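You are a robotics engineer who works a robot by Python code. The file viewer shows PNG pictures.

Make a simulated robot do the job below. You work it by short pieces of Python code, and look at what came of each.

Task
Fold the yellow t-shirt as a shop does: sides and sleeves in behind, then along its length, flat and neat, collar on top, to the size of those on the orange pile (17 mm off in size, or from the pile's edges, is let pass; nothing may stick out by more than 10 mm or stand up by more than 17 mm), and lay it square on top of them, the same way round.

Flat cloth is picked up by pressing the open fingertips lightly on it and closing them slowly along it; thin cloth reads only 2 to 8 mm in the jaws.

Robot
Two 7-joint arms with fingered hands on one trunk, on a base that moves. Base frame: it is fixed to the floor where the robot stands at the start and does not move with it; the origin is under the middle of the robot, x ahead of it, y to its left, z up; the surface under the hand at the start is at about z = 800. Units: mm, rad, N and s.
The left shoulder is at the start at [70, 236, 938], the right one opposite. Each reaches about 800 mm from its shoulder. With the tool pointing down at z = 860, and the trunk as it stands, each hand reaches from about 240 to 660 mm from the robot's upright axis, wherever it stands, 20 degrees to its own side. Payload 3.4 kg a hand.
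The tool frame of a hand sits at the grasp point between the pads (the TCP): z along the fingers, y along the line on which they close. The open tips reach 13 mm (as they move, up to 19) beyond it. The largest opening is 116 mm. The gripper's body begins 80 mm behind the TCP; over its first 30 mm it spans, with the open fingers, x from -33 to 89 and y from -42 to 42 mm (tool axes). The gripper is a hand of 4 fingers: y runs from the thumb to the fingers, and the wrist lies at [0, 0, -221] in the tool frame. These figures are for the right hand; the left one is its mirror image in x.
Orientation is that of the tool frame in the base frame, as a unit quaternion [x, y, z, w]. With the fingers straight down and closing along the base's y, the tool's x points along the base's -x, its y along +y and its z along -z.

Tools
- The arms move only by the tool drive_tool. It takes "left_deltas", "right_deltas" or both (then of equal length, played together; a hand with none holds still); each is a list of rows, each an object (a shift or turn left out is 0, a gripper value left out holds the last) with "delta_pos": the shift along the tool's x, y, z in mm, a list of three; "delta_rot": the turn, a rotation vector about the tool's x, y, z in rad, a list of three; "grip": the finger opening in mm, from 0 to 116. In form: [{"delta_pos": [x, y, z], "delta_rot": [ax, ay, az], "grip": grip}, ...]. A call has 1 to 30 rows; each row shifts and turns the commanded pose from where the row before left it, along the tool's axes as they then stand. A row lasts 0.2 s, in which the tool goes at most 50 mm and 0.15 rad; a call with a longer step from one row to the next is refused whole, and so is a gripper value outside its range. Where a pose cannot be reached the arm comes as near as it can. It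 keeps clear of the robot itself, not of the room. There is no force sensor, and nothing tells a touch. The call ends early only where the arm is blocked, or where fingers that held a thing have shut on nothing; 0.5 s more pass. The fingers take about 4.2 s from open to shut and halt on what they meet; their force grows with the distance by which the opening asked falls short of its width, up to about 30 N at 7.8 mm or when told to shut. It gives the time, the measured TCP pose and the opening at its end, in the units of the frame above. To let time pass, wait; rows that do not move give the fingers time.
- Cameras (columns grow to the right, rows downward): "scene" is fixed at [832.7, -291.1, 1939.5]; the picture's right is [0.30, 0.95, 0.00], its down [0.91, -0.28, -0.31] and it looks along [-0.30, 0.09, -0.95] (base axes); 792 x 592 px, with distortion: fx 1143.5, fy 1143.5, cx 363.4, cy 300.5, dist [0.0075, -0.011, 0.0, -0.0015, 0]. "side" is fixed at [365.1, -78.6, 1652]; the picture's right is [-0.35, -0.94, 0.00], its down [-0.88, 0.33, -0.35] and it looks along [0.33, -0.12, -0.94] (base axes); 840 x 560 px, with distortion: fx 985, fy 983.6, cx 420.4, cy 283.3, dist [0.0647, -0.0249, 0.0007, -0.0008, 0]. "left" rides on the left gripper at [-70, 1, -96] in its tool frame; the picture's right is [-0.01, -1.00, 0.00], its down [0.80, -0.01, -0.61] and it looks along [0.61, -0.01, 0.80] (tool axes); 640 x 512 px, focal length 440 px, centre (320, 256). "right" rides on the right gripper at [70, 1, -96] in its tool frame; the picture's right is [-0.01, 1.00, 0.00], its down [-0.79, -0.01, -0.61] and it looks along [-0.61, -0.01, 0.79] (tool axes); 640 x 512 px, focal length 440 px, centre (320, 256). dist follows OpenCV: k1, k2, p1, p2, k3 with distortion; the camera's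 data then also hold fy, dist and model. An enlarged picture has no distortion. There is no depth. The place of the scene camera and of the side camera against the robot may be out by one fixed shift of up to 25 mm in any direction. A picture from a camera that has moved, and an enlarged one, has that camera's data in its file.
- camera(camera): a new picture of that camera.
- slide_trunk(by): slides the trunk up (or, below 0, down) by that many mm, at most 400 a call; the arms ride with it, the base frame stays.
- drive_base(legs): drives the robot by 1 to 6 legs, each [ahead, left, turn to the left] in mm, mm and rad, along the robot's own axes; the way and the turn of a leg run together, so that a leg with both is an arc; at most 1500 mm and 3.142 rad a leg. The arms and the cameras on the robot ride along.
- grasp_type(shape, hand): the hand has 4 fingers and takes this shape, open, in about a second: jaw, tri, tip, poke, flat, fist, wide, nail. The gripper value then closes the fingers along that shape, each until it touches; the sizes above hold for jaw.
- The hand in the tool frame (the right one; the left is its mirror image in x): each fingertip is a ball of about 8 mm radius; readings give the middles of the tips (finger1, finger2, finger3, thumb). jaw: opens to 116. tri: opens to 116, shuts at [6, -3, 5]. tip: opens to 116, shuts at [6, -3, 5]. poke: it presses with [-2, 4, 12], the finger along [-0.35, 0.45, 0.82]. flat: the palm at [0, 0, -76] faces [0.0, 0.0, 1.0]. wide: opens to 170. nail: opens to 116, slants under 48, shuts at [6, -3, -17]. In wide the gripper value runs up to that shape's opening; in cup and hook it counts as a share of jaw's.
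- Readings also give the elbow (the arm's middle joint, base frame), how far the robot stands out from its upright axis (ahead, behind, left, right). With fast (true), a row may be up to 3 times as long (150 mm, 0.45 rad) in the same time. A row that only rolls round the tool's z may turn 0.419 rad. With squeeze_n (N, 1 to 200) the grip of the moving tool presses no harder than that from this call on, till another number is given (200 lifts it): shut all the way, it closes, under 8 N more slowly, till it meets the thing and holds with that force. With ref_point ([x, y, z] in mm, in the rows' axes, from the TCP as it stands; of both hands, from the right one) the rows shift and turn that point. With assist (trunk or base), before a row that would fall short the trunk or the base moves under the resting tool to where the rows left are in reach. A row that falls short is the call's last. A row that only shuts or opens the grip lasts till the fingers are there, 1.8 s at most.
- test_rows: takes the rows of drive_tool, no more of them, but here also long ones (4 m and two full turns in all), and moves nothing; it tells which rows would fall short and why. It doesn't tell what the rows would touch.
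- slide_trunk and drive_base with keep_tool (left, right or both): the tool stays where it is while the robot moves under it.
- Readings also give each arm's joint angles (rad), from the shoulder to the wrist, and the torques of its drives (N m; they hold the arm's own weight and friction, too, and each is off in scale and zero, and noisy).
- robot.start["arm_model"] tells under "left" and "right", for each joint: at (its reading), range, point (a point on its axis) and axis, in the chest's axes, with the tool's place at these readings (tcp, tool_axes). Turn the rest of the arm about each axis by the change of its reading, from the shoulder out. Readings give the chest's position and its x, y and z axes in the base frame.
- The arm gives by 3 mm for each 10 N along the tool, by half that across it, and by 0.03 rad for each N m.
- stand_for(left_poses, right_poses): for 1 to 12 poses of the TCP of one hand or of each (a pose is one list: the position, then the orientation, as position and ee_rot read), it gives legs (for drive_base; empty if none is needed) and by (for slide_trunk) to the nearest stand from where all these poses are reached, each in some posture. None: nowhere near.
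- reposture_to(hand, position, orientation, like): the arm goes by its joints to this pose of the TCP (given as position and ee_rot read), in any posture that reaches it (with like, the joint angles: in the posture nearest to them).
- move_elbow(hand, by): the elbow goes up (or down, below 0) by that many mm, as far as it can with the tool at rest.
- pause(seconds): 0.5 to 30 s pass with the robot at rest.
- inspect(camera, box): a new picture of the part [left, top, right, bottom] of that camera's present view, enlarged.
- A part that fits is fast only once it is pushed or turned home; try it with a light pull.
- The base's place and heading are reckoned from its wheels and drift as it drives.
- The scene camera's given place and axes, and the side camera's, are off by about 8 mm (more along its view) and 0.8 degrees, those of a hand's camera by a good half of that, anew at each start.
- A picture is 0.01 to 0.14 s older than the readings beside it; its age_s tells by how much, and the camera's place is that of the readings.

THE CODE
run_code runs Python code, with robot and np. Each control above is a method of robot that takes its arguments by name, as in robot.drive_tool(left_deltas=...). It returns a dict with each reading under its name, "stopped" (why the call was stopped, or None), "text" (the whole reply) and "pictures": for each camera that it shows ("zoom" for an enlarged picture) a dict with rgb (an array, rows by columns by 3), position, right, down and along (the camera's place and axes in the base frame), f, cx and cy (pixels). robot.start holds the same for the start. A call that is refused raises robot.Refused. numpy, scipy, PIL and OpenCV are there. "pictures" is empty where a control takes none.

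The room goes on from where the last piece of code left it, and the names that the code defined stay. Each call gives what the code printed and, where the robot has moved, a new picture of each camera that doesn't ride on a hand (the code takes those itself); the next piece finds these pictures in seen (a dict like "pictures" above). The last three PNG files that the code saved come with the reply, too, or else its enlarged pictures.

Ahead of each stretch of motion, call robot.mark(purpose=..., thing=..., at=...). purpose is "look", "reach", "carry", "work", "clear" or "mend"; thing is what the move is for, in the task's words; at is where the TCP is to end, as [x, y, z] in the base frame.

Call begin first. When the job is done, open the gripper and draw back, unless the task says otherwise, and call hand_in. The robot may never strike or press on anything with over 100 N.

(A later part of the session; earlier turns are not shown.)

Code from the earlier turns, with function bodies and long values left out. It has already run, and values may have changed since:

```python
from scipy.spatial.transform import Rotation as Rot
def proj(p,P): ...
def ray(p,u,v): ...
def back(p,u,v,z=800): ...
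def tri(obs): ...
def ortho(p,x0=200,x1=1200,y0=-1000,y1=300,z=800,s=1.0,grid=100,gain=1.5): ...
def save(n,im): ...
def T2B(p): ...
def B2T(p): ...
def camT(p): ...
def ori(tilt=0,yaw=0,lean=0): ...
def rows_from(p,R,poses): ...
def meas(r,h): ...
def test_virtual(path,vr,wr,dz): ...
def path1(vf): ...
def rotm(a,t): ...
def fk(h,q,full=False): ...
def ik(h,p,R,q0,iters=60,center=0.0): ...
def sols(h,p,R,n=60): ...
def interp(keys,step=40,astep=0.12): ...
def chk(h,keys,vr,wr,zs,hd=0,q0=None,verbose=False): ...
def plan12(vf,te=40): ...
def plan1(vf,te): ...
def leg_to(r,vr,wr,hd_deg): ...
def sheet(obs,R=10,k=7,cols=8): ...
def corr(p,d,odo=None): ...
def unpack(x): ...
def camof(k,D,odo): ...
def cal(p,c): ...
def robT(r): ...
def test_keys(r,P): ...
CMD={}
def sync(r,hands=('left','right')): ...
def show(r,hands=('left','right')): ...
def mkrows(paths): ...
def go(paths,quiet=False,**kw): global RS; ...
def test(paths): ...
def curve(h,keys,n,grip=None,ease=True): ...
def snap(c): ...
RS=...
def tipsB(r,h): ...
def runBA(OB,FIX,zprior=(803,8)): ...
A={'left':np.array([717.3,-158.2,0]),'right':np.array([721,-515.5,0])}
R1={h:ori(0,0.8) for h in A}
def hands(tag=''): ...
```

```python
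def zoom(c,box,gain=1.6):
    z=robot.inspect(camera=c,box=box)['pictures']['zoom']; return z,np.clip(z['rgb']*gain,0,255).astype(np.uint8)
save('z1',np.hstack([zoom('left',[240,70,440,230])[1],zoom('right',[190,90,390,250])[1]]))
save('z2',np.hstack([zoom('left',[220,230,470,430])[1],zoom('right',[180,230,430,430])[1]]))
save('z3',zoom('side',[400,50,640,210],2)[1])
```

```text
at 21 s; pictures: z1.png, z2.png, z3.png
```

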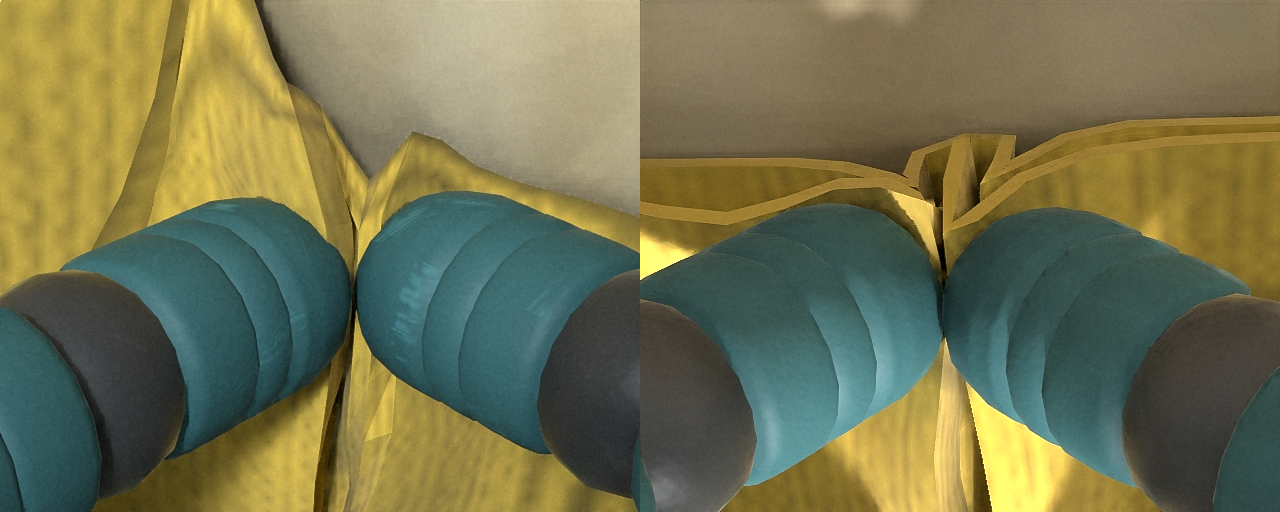

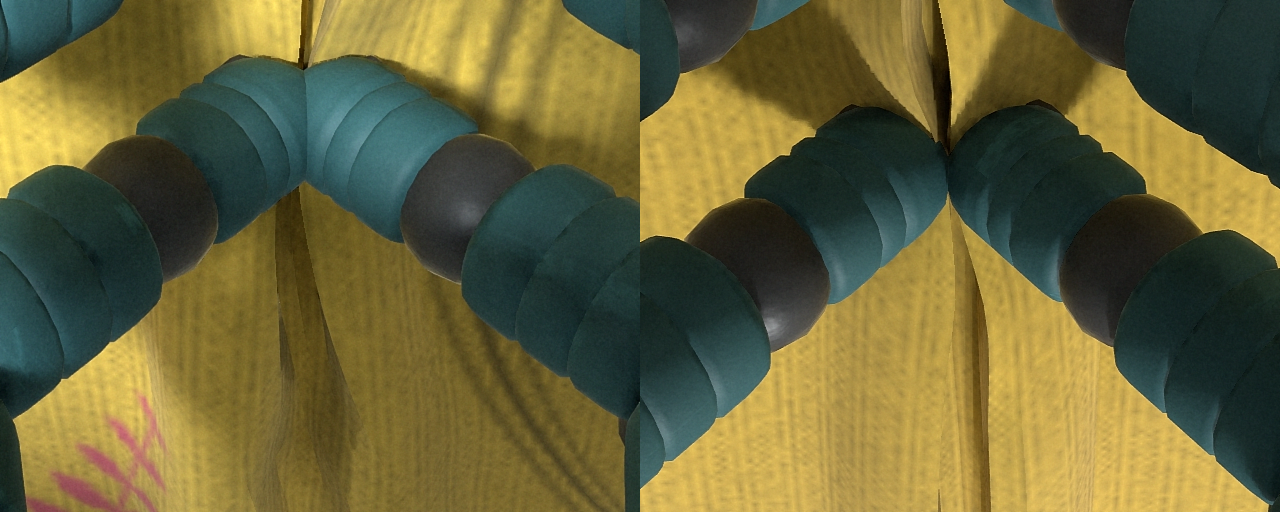

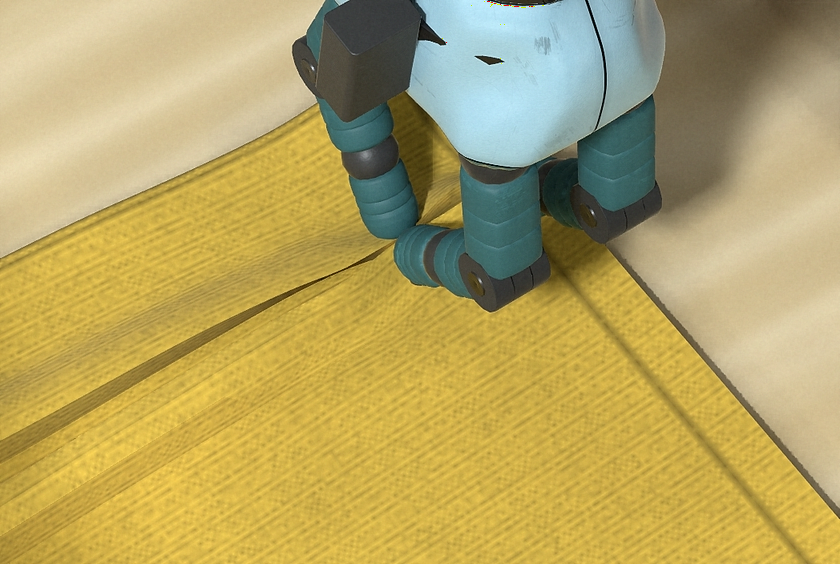

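```python
robot.mark(purpose='work',thing='yellow t-shirt, lift by the far fold line to turn it over',at=T2B([717,-158,865]).tolist())
go({h:[(A[h]+[0,0,z],R1[h]) for z in (817,823,832,843,855,865)] for h in A})
P3=hands()
save('z3',zoom('side',[400,0,700,200],2)[1])
```

```text
left t 22.8 pos [ 716.5 -157.5  865.9] err [-0.8  0.7  0.9] rot [-0.003 -0.003 -0.003] gap 13.1
    tips [[-19.7, 5.9, 0.4], [19.3, 5.3, 0.3], [19.0, -4.8, 0.9], [-18.7, -9.8, 1.5]] q [1.71, 0.39, -2.15, 1.04, -1.17, 1.2, 0.55] tq [16.15, -0.94, 4.62, -3.43, -0.11, 0.19, -0.04]
right t 22.8 pos [ 721.8 -516.3  865.2] err [ 0.8 -0.8  0.2] rot [-0.    -0.003 -0.   ] gap 13.4
    tips [[19.3, 5.0, 0.9], [-19.6, 8.5, 1.6], [-19.9, -7.7, 1.8], [19.0, -10.0, 2.1]] q [1.62, 0.35, -1.98, 0.98, -1.31, 1.28, 0.57] tq [14.46, 0.26, 4.85, -1.49, -0.16, 0.0, 0.1]
at 23 s; pictures: scene, side, hands.png, z3.png
```

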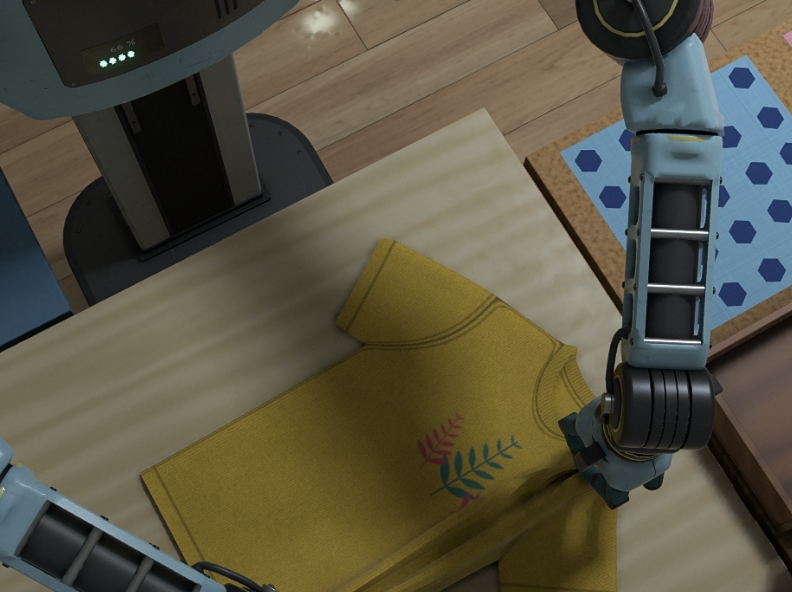

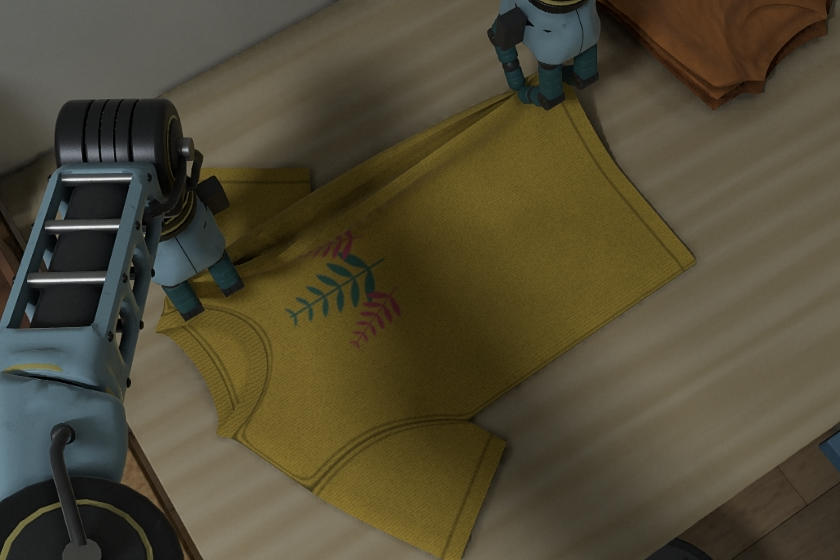

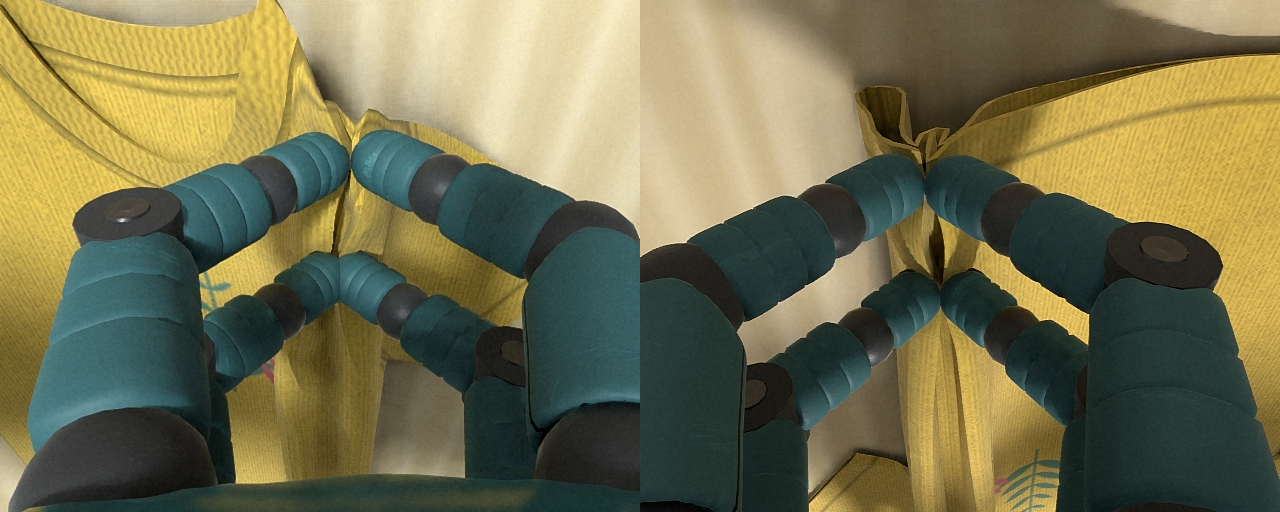

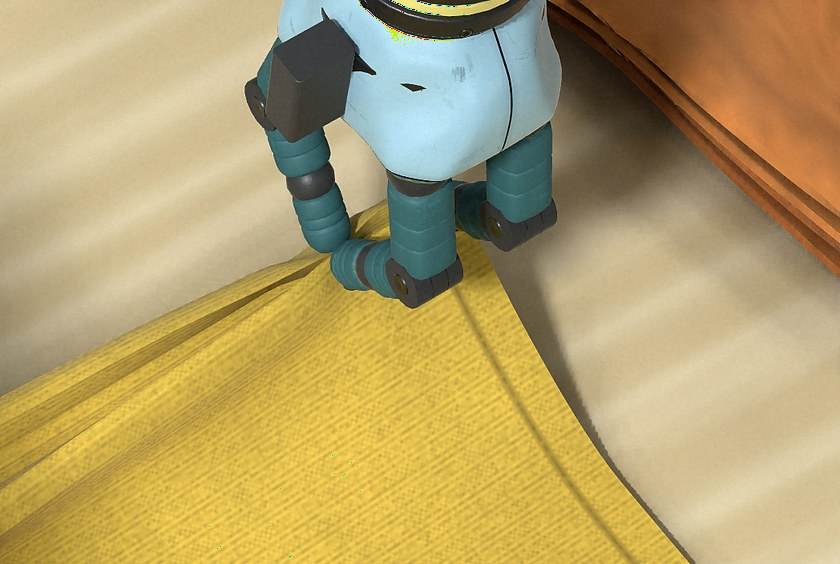

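```python
def both(keys,n,grip=None,ease=True,dw={'left':0,'right':0}):
    return {h:curve(h,[(A[h]+[dv,dw[h],z],ori(t,0.8)) for dv,z,t in keys],n,grip,ease) for h in A}
robot.mark(purpose='work',thing='yellow t-shirt, lift by the far fold line to turn it over',at=T2B([850,-158,1165]).tolist())
paths=both([(5,990,8),(60,1090,24),(135,1165,38)],16,dw={'left':1,'right':-1})
t=test(paths); print(t)
if 'every row' in t: go(paths)
P3=hands()
```

```text
every row is in reach
left t 26.6 pos [ 851.5 -154.7 1165.8] err [-0.8  2.5  0.8] rot [-0.003  0.004 -0.005] gap 13.1
    tips [[-19.7, 5.9, 0.4], [19.3, 5.3, 0.3], [19.0, -4.8, 0.9], [-18.7, -9.8, 1.5]] q [2.09, 0.32, -2.02, 0.84, -1.34, 1.11, 0.5] tq [16.72, -0.33, 3.86, -3.64, -0.78, -0.41, 0.06]
right t 26.6 pos [ 856.4 -516.1 1165.6] err [0.4 0.4 0.6] rot [0.    0.    0.002] gap 13.1
    tips [[19.3, 5.0, 0.9], [-19.0, 6.8, 2.6], [-19.9, -7.7, 1.8], [19.0, -10.0, 2.1]] q [2.0, 0.27, -1.85, 0.77, -1.48, 1.17, 0.5] tq [14.54, 0.56, 3.95, -2.26, -0.54, -0.6, 0.08]
at 27 s; pictures: scene, side, hands.png
```

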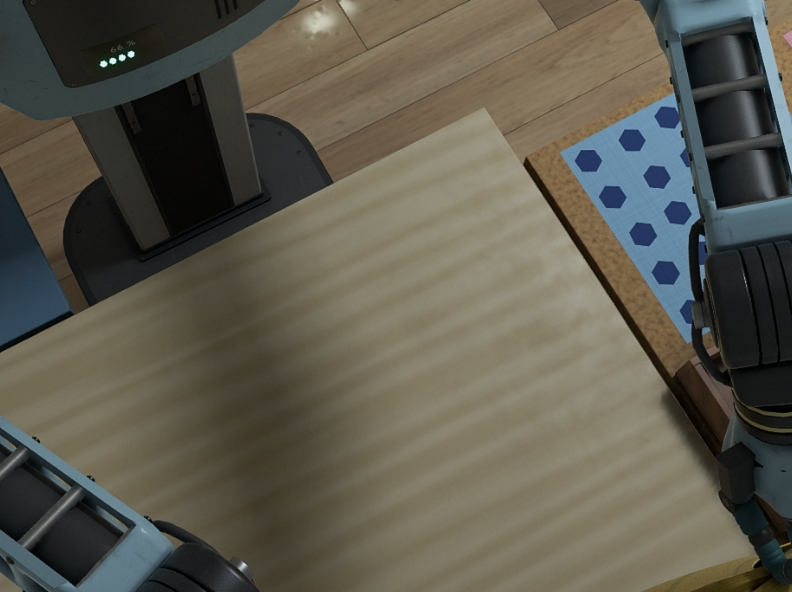

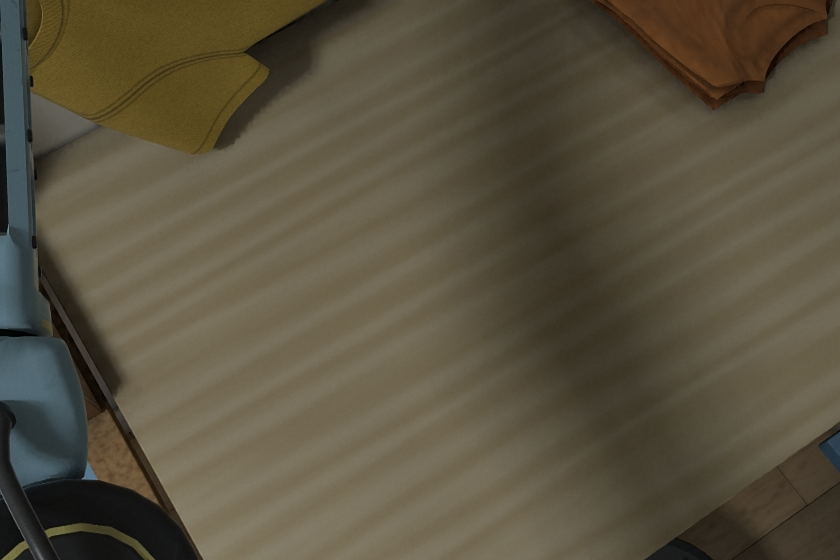

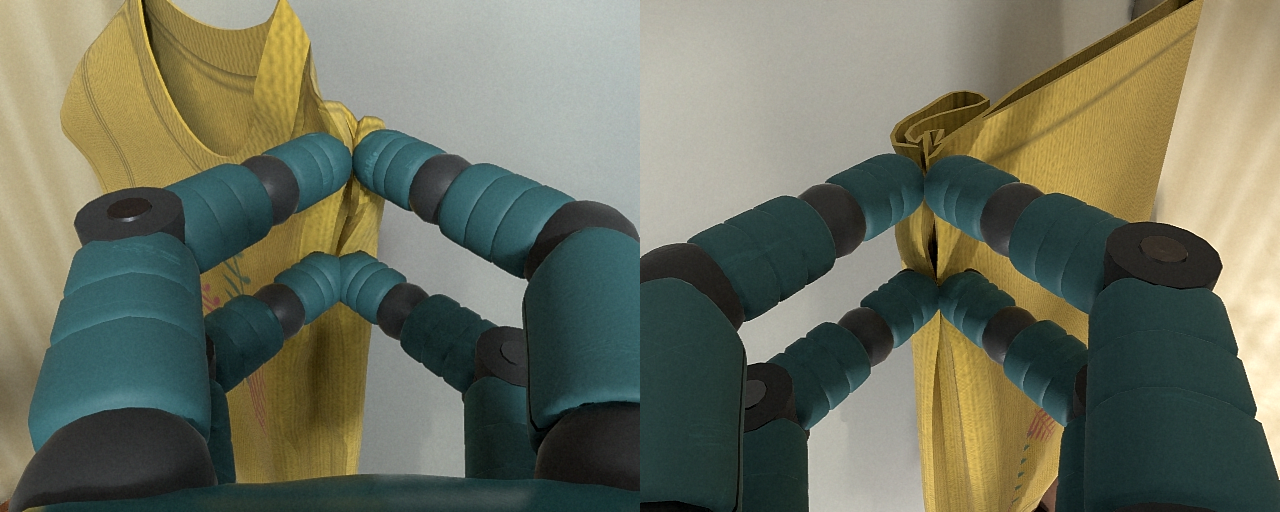

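```python
z,im=zoom('side',[90,0,360,180],2); save('z3',im)
ps=cal(seen['side'],'side')
for uv in [(200,153),(269,70),(246,51),(95,121)]:
    print(uv,[back(ps,*uv,z=zz).round(0).tolist() for zz in (800,820,840,880,920)])
pr=P3['right']
for uv in [(1202-640,0),(1152-640,225)]:
    d=ray(pr,*uv); o=pr['position']; print(uv,[(o+d*(vv-o[0])/d[0]).round(0).tolist() for vv in (840,860,870)])
print('tri slv', tri([(ps,200,153),(P3['left'],61,115)]))
```

```text
(200, 153) [[858.0, -218.0, 800.0], [846.0, -217.0, 820.0], [834.0, -215.0, 840.0], [811.0, -213.0, 880.0], [787.0, -210.0, 920.0]]
(269, 70) [[905.0, -322.0, 800.0], [892.0, -318.0, 820.0], [879.0, -314.0, 840.0], [853.0, -306.0, 880.0], [828.0, -299.0, 920.0]]
(246, 51) [[937.0, -313.0, 800.0], [923.0, -309.0, 820.0], [910.0, -305.0, 840.0], [882.0, -298.0, 880.0], [855.0, -291.0, 920.0]]
(95, 121) [[944.0, -148.0, 800.0], [930.0, -148.0, 820.0], [917.0, -148.0, 840.0], [889.0, -149.0, 880.0], [861.0, -149.0, 920.0]]
(562, 0) [[840.0, -560.0, 1027.0], [860.0, -547.0, 931.0], [870.0, -540.0, 884.0]]
(512, 225) [[840.0, -427.0, 974.0], [860.0, -353.0, 855.0], [870.0, -316.0, 796.0]]
tri slv (array([ 840.232, -216.301,  830.47 ]), [0.20188233875046463, 0.20188233875049766])
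at 28 s; pictures: z3.png
```

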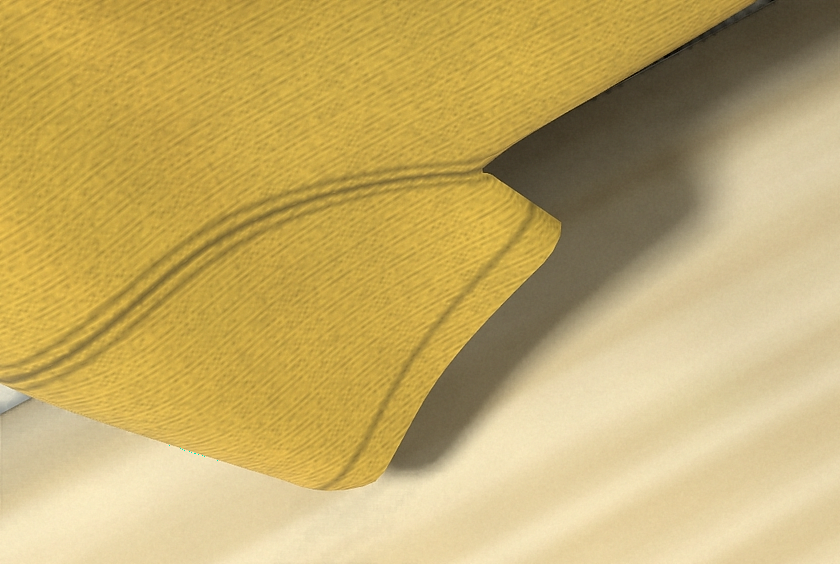

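```python
robot.mark(purpose='work',thing='yellow t-shirt, lay it face down with the first side folded in',at=T2B([490,-158,826]).tolist())
paths=both([(126,1137,38),(85,1110,37),(-70,968,34),(-205,840,30),(-228,827,30)],22,dw={'left':1,'right':-1})
t=test(paths); print(t)
if 'every row' in t: go(paths)
P3=hands()
```

```text
every row is in reach
left t 33.1 pos [ 488.6 -156.3  827.8] err [-0.7  0.9  0.8] rot [-0.003 -0.     0.001] gap 13.1
    tips [[-19.7, 5.9, 0.4], [19.3, 5.3, 0.3], [19.0, -4.8, 0.9], [-18.7, -9.8, 1.5]] q [1.52, 1.1, -2.2, 2.49, -2.71, 1.23, 1.73] tq [8.02, -0.43, 4.18, 3.07, -0.48, 0.3, -0.04]
right t 33.1 pos [ 493.1 -517.4  826.8] err [ 0.1 -0.9 -0.2] rot [ 0.001 -0.001 -0.001] gap 13.1
    tips [[19.3, 5.0, 0.9], [-19.0, 6.8, 2.6], [-19.9, -7.7, 1.8], [19.0, -10.0, 2.1]] q [1.57, 0.95, -2.22, 2.46, -2.67, 1.25, 1.81] tq [7.38, 0.3, 4.26, 1.84, -0.36, 0.1, 0.04]
at 33 s; pictures: scene, side, hands.png
```

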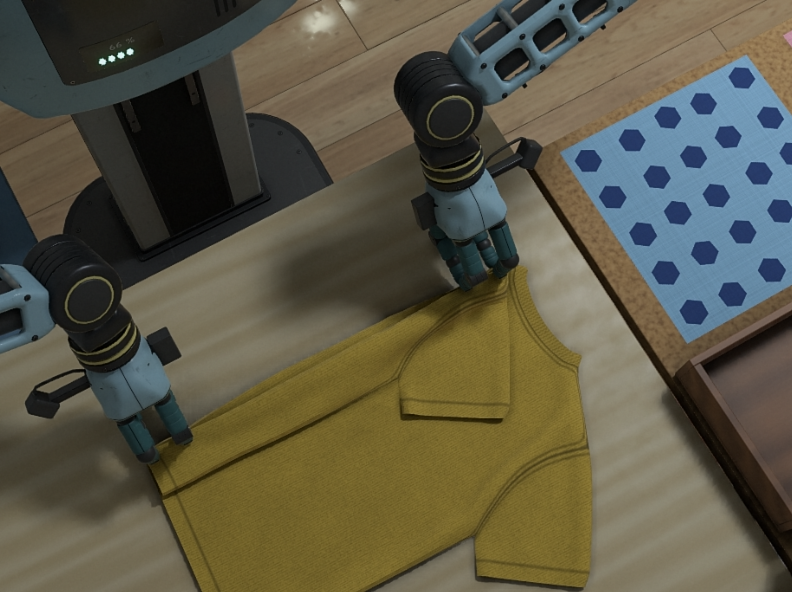

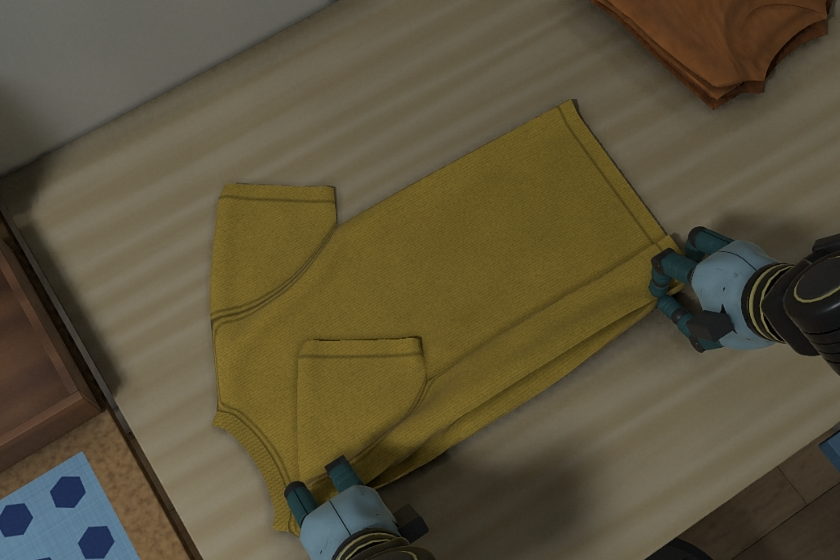

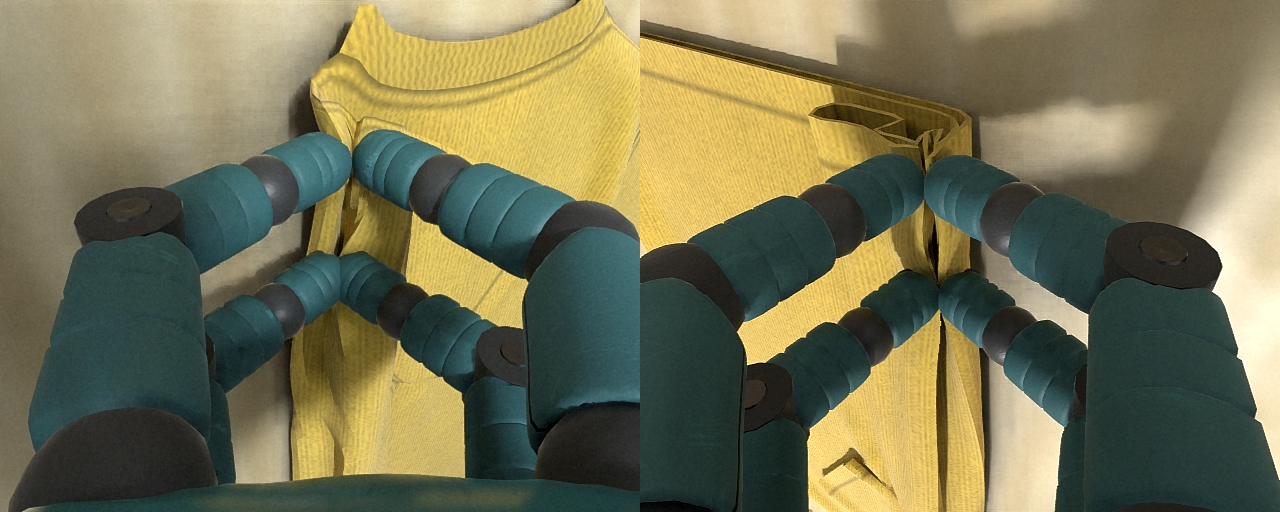

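```python
def orth2(name='o',z=806,x0=400,x1=900,y0=-620,y1=-40,s=1.6,src=None):
    src=src or seen
    save(name+'_side',ortho(cal(src['side'],'side'),x0=x0,x1=x1,y0=y0,y1=y1,z=z,s=s,grid=50,gain=1.8))
    save(name+'_scene',ortho(cal(src['scene'],'scene'),x0=x0,x1=x1,y0=y0,y1=y1,z=z,s=s,grid=50,gain=1.6))
orth2()
save('z1',np.hstack([zoom('left',[240,20,440,180],1.3)[1],zoom('right',[150,60,350,220],1.3)[1]]))
```

```text
at 33 s; pictures: o_side.png, o_scene.png, z1.png
```

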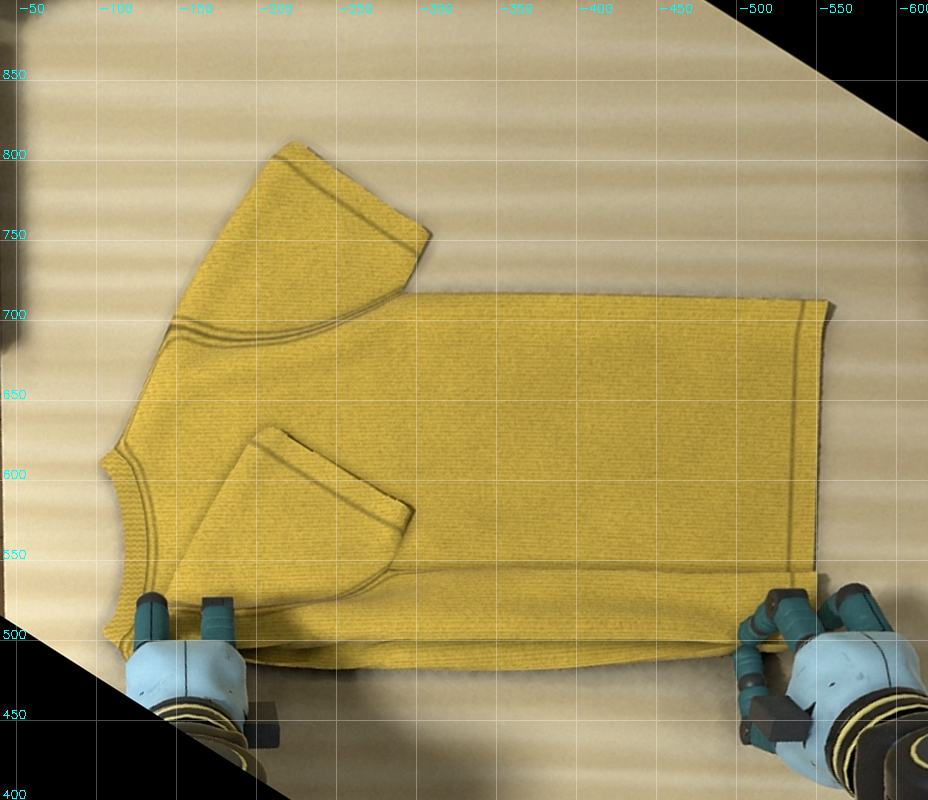

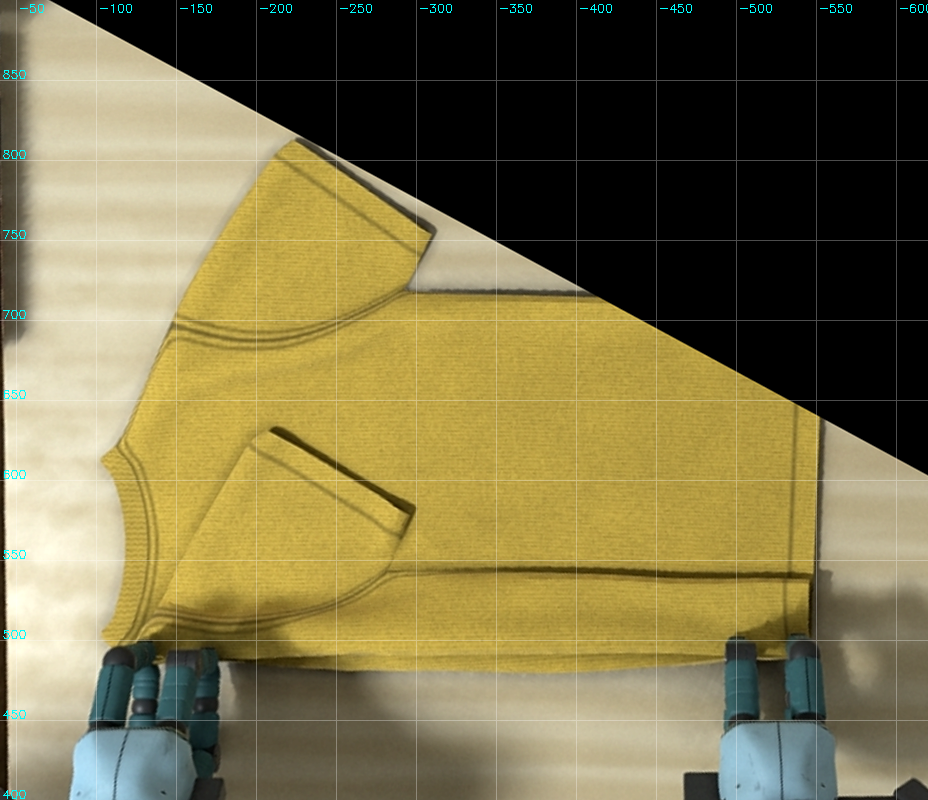

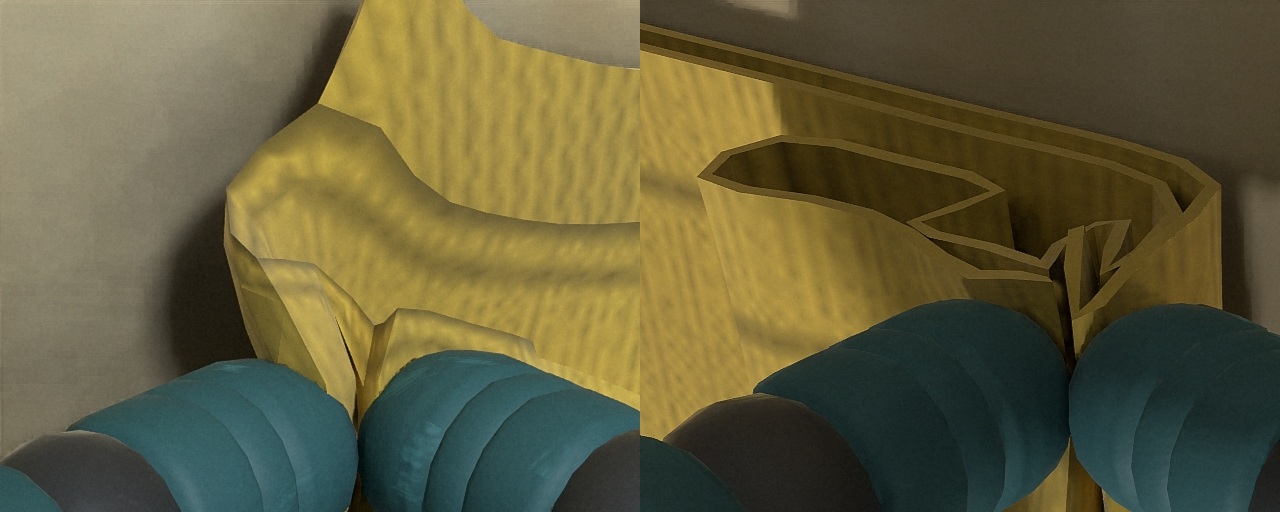

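```python
robot.mark(purpose='clear',thing='yellow t-shirt, let go of the first fold',at=T2B([495,-158,865]).tolist())
paths={}
for h in A:
    p,R=CMD[h]
    paths[h]=[(p+[0,0,dz],R,g) for dz,g in ((0,18),(1,22),(2,26),(3,30),(4,30))]+[(p+[dv,0,dz],ori(t,0.8),30) for dv,dz,t in ((0,12,28),(2,24,24),(6,38,20))]
t=test(paths); print(t)
if 'every row' in t: go(paths)
P3=hands()
```

```text
every row is in reach
left t 35.9 pos [ 494.4 -156.   865.5] err [-0.9  1.2  0.5] rot [ 0.002  0.001 -0.001] gap 29.8
    tips [[-19.6, 22.6, 5.1], [18.5, 22.8, 4.7], [19.8, -22.7, 5.5], [-18.3, -23.1, 5.0]] q [1.67, 1.12, -2.07, 2.46, -2.23, 1.24, 1.5] tq [8.19, -0.74, 4.73, 0.82, -0.55, 0.13, 0.0]
right t 35.9 pos [ 499.2 -517.6  864.6] err [ 0.2 -1.1 -0.4] rot [-0.    -0.003  0.   ] gap 28.2
    tips [[19.0, 22.6, 5.3], [-19.6, 23.9, 4.5], [-18.6, -22.2, 4.3], [19.1, -22.9, 4.7]] q [1.71, 0.98, -2.1, 2.43, -2.21, 1.23, 1.58] tq [7.65, -0.36, 4.84, 0.63, -0.43, -0.05, 0.08]
at 36 s; pictures: scene, side, hands.png
```

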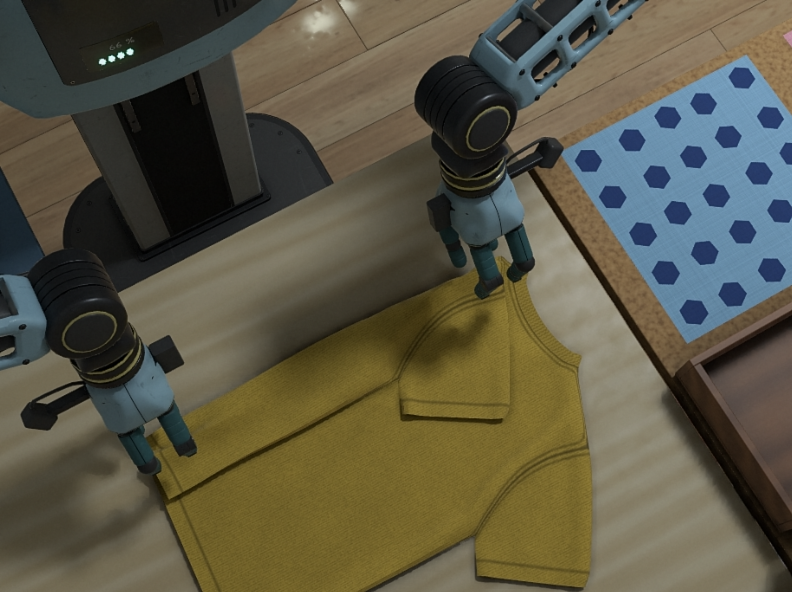

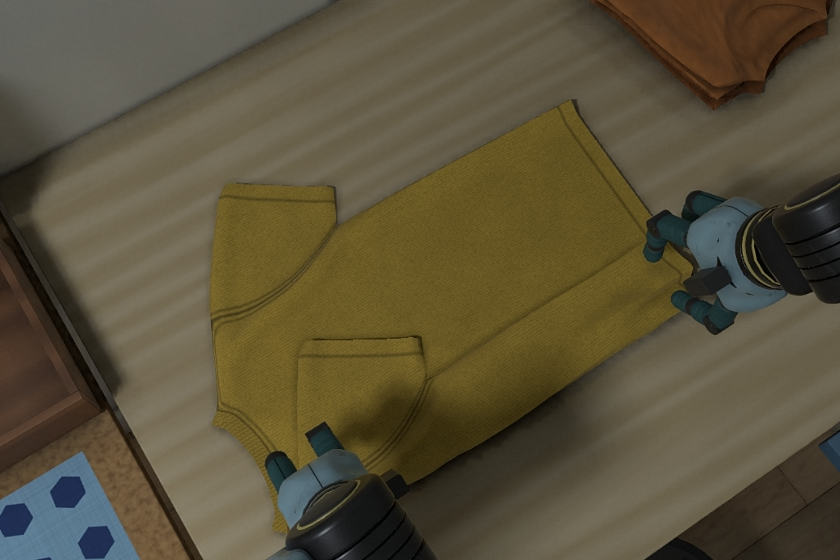

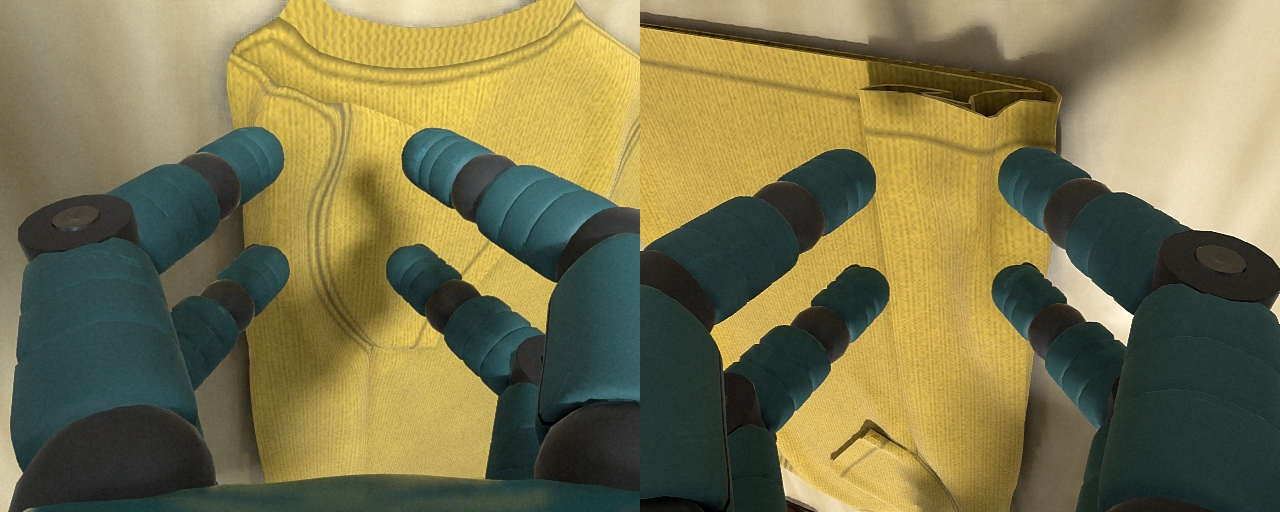

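```python
orth2()
save('z1',np.hstack([zoom('left',[210,0,410,160],1.3)[1],zoom('right',[210,30,430,206],1.3)[1]]))
```

```text
at 36 s; pictures: o_side.png, o_scene.png, z1.png
```

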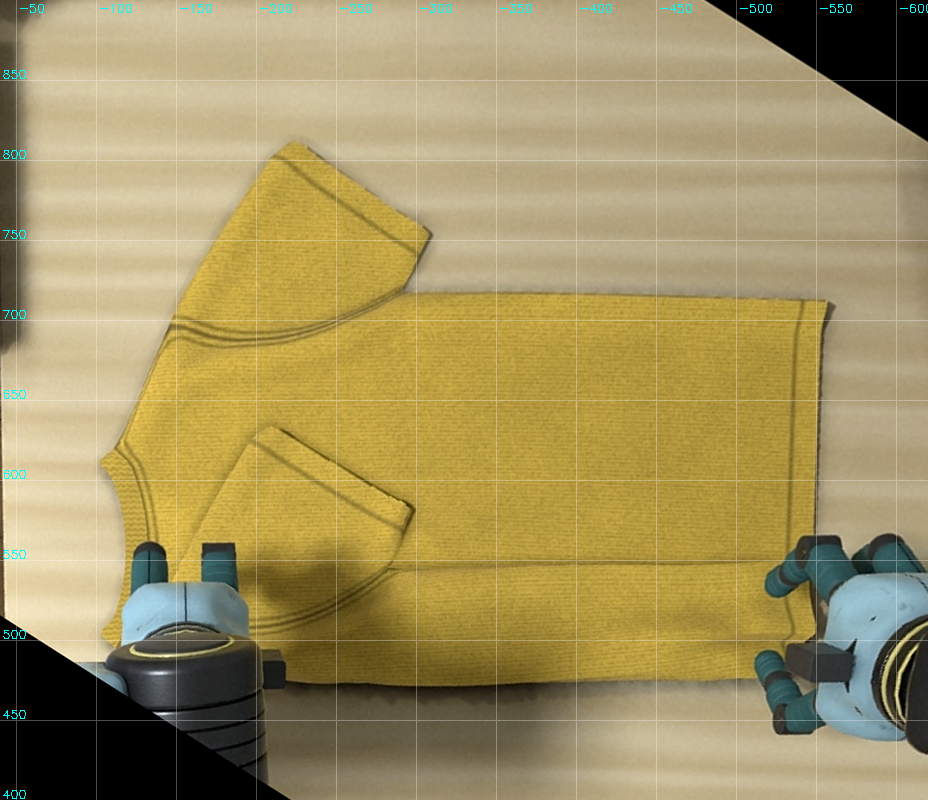

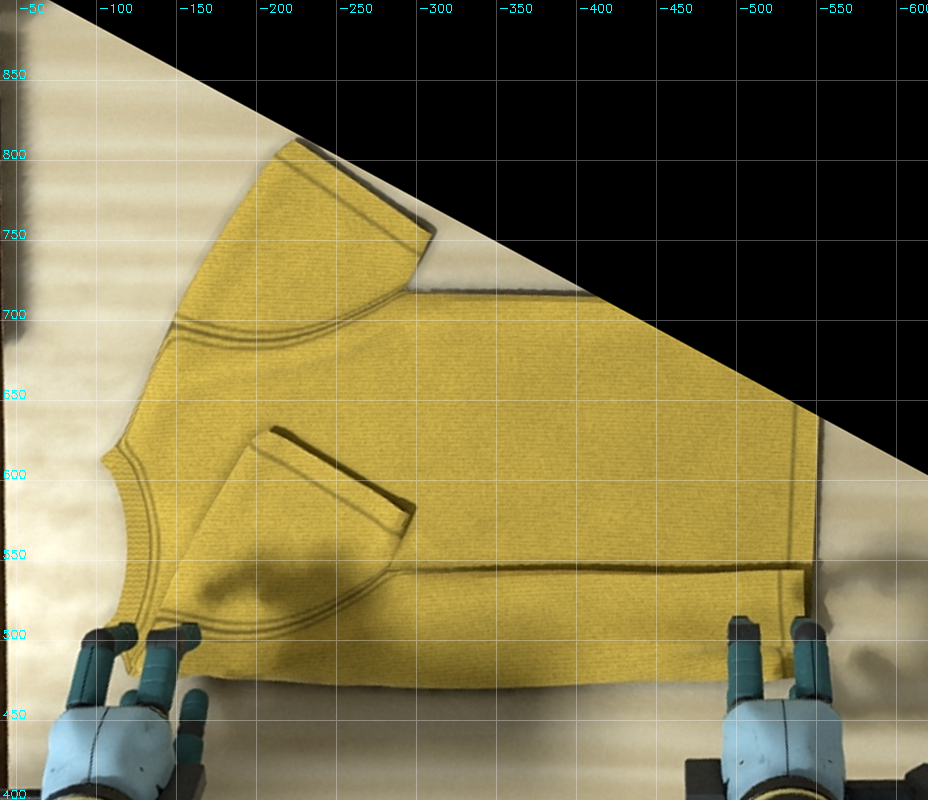

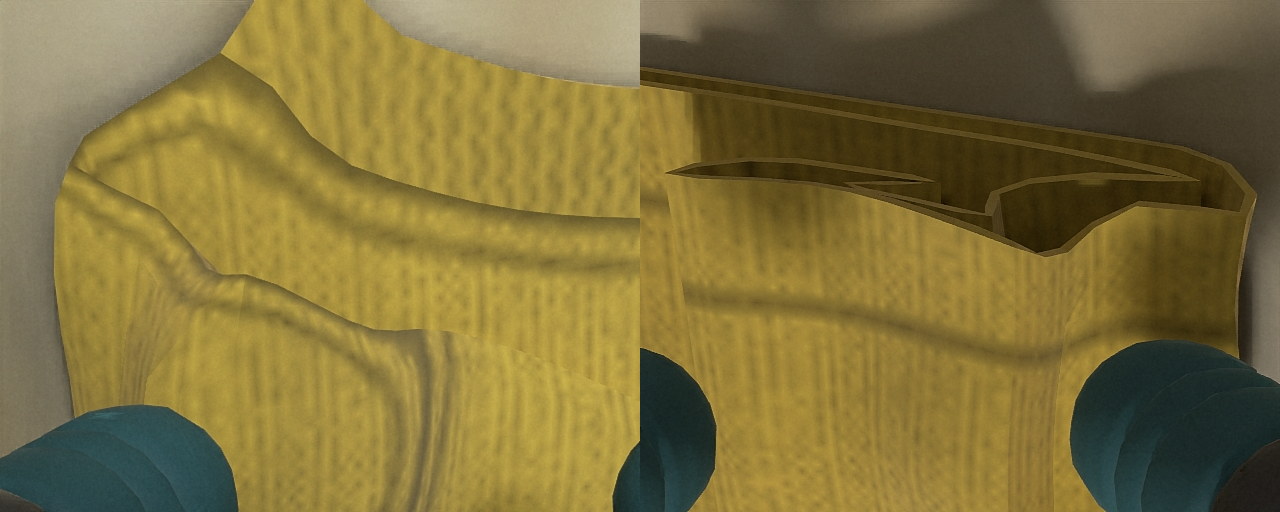

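```python
za,ia=zoom('scene',[120,410,240,520],2); zb,ib=zoom('side',[600,200,740,330],2); zc,ic=zoom('right',[200,30,440,222],1.5)
save('za',ia);save('zb',ib);save('zc',ic)
```

```text
at 36 s; pictures: za.png, zb.png, zc.png
```

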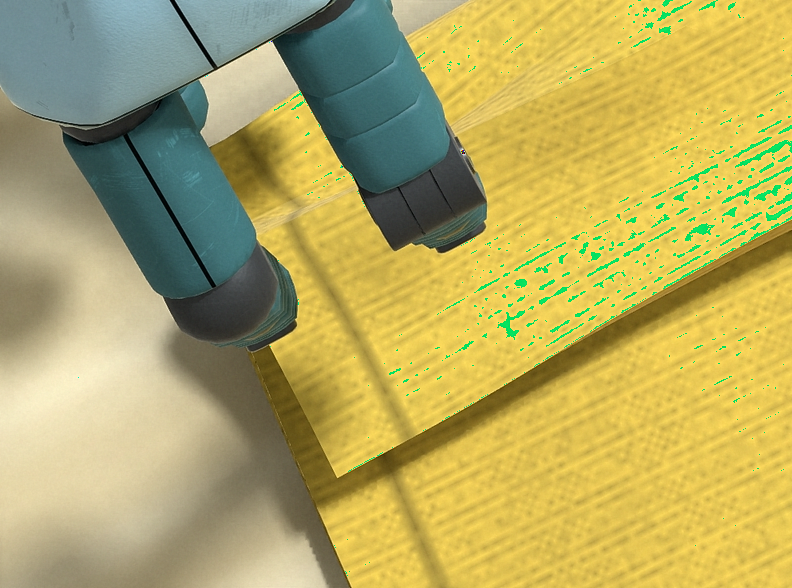

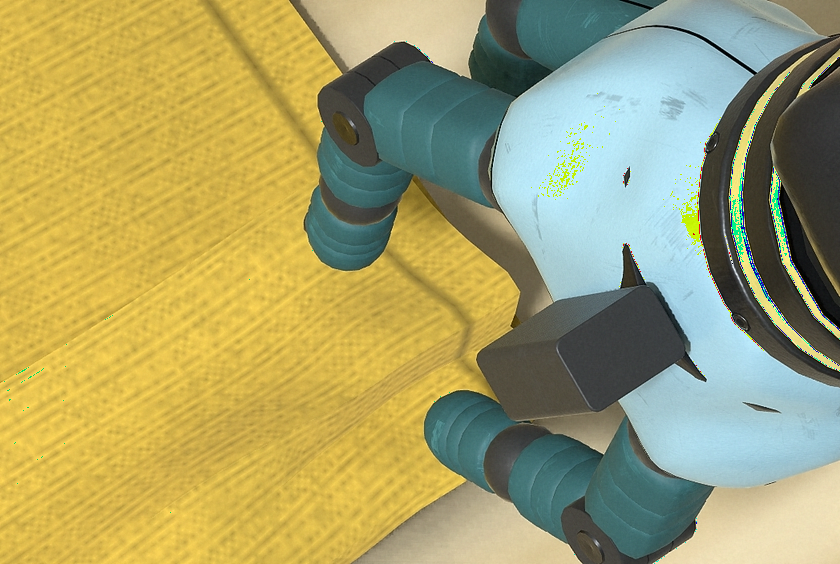

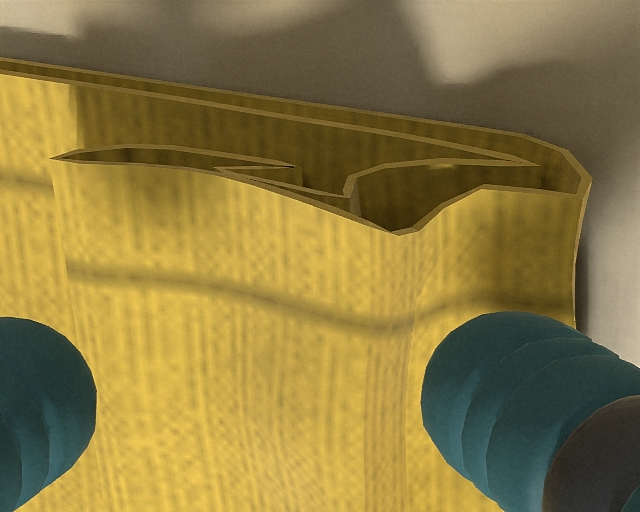

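```python
def zoom(c,box,gain=1.6):
    z=robot.inspect(camera=c,box=box)['pictures']['zoom']; return cal(z,c),np.clip(z['rgb'].astype(float)*gain,0,255).astype(np.uint8)
a_,b_,c_2=cal(za,'scene'),cal(zb,'side'),cal(zc,'right')
print('ridge stitch',tri([(a_,292,228),(b_,466,318),(c_2,385,327)]))
print('ridge edge',tri([(b_,518,296),(c_2,395,233)]))
print('flap corner',tri([(a_,338,477),(c_2,52,158)]))
print('flap stitch end',tri([(a_,414,437),(c_2,66,268)]))
```

```text
ridge stitch (array([ 501.461, -527.859,  822.766]), [0.789927280373451, 0.9612638171238068, 1.6624048452924318])
ridge edge (array([ 499.41 , -539.769,  824.464]), [0.7221261060075644, 0.7221261060075117])
flap corner (array([ 546.72 , -540.605,  817.194]), [0.09596013909374491, 0.09596013909357783])
flap stitch end (array([ 546.867, -525.45 ,  816.871]), [0.28005794846705817, 0.28005794846698134])
at 36 s; pictures: none, as the robot has not moved
```

```python
def vtest(P,vr,wr,hd,dz=0):
    v0,w0,z0,h0=robT(RS); Rz=Rot.from_euler('z',h0-hd,degrees=True).as_matrix()
    Q={h:[(Rz@(np.array(k[0],float)-[vr,wr,dz])+[v0,w0,0],Rz@k[1])+tuple(k[2:]) for k in P[h]] for h in P}
    return '\n'.join('   '+l[:230] for l in robot.test_rows(**mkrows(Q))['text'].split('\n') if 'fingertips' not in l)
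def foldpose(p0,yaw0,b,th,tilt,hr=0.8,zend=0):
    """pose on the arc about the line v=b (folding towards -v)"""
    Rr=p0[0]-b; pos=np.array([b+Rr*np.cos(th),p0[1],p0[2]+hr*Rr*np.sin(th)+zend*th/np.pi])
    x0=ori(0,yaw0)[:,0]; x=np.array([x0[0]*np.cos(th),x0[1],x0[0]*np.sin(th)*hr]); x/=np.linalg.norm(x)
    z=np.array([0,0,-1.]); z-=x*(z@x); z/=np.linalg.norm(z); y=np.cross(z,x)
    return pos,np.array([x,y,z]).T@Rot.from_euler('x',tilt,degrees=True).as_matrix()
print(np.allclose(foldpose([700,0,800],0,640,0,30)[1],ori(30)))
def plan23(tl=35):
    P={}
    for h,p0,y0,pa,pb in (('left',[765,-240,815],-33.7,[500,-525],[500,-125]),('right',[680,-522,815],0,[624,-525],[624,-125])):
        K=[(np.array(p0)+[0,0,50],ori(0,y0)),(np.array(p0),ori(0,y0))]+[foldpose(p0,y0,643,t,tl*t/np.pi,zend=12) for t in np.pi*np.array([.25,.5,.75,1])]
        K+=[(K[-1][0]+[0,0,50],ori(10,20))]
        K+=[(np.r_[pa,880],ori(0,90)),(np.r_[pa,818],ori(0,90)),([pa[0],-325,980],ori(-10,90)),(np.r_[pb,835],ori(-25,90)),(np.r_[pb,825],ori(0,90))]
        P[h]=K
    return P
P=plan23()
for st in [(215,-290,0),(230,-300,10),(200,-300,10),(230,-320,20),(200,-350,0)]:
    print(st); print(vtest(P,*st))
```

```text
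True
(215, -290, 0)
   left hand would fall short: row 8, 9, 10, 11 (row 8: the arm would meet the robot's body; short by 54.0 mm and 0.244 rad; another posture of the arm reaches the last pose; with assist the robot looks for a place from which the row
   right hand would fall short: row 11, 12 (row 11: the arm would meet the robot's body; short by 76.0 mm and 0.087 rad; another posture of the arm reaches the last pose; with assist the robot looks for a place from which the rows ar
(230, -300, 10)
   left hand would fall short: row 8, 9, 10, 11 (row 8: joint 2 at its end (1 is at the shoulder); short by 85.0 mm and 0.367 rad; another posture of the arm reaches the last pose; with assist the robot looks for a place from which t
   right hand would fall short: row 5, 6, 7, 11 (row 5: joint 4 at its end (1 is at the shoulder); short by 12.0 mm and 0.07 rad; another posture of the arm reaches the last pose; with assist the robot looks for a place from which th
(200, -300, 10)
   left hand would fall short: row 8, 9, 10 (row 8: joint 2 at its end (1 is at the shoulder); short by 83.0 mm and 0.367 rad; another posture of the arm reaches the last pose; with assist the robot looks for a place from which the r
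   right hand would fall short: row 6, 7, 11, 12 (row 6: joint 4 at its end (1 is at the shoulder); short by 7.0 mm and 0.052 rad; another posture of the arm reaches the last pose; with assist the robot looks for a place from which t
(230, -320, 20)
   left hand would fall short: row 2, 8, 9, 10 (row 2: the arm would meet the robot's body; short by 45.0 mm and 0.0 rad; another posture of the arm reaches the last pose; with assist the robot looks for a place from which the rows a
   right hand would fall short: row 4, 5, 6, 7, 8 (row 4: joint 4 at its end (1 is at the shoulder); short by 5.0 mm and 0.017 rad; another posture of the arm reaches the last pose; with assist the robot looks for a place from which 
(200, -350, 0)
   left hand would fall short: row 8, 9, 10, 11 (row 8: the arm would meet the robot's body; short by 21.0 mm and 0.087 rad; another posture of the arm reaches the last pose; with assist the robot looks for a place from which the row
   right hand would fall short: row 11, 12 (row 11: joint 2 at its end (1 is at the shoulder); short by 135.0 mm and 0.14 rad; no clear posture reaches the last pose from here; it does with the base 0.0 mm ahead and 100.0 to the left
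at 36 s; pictures: scene, side
```

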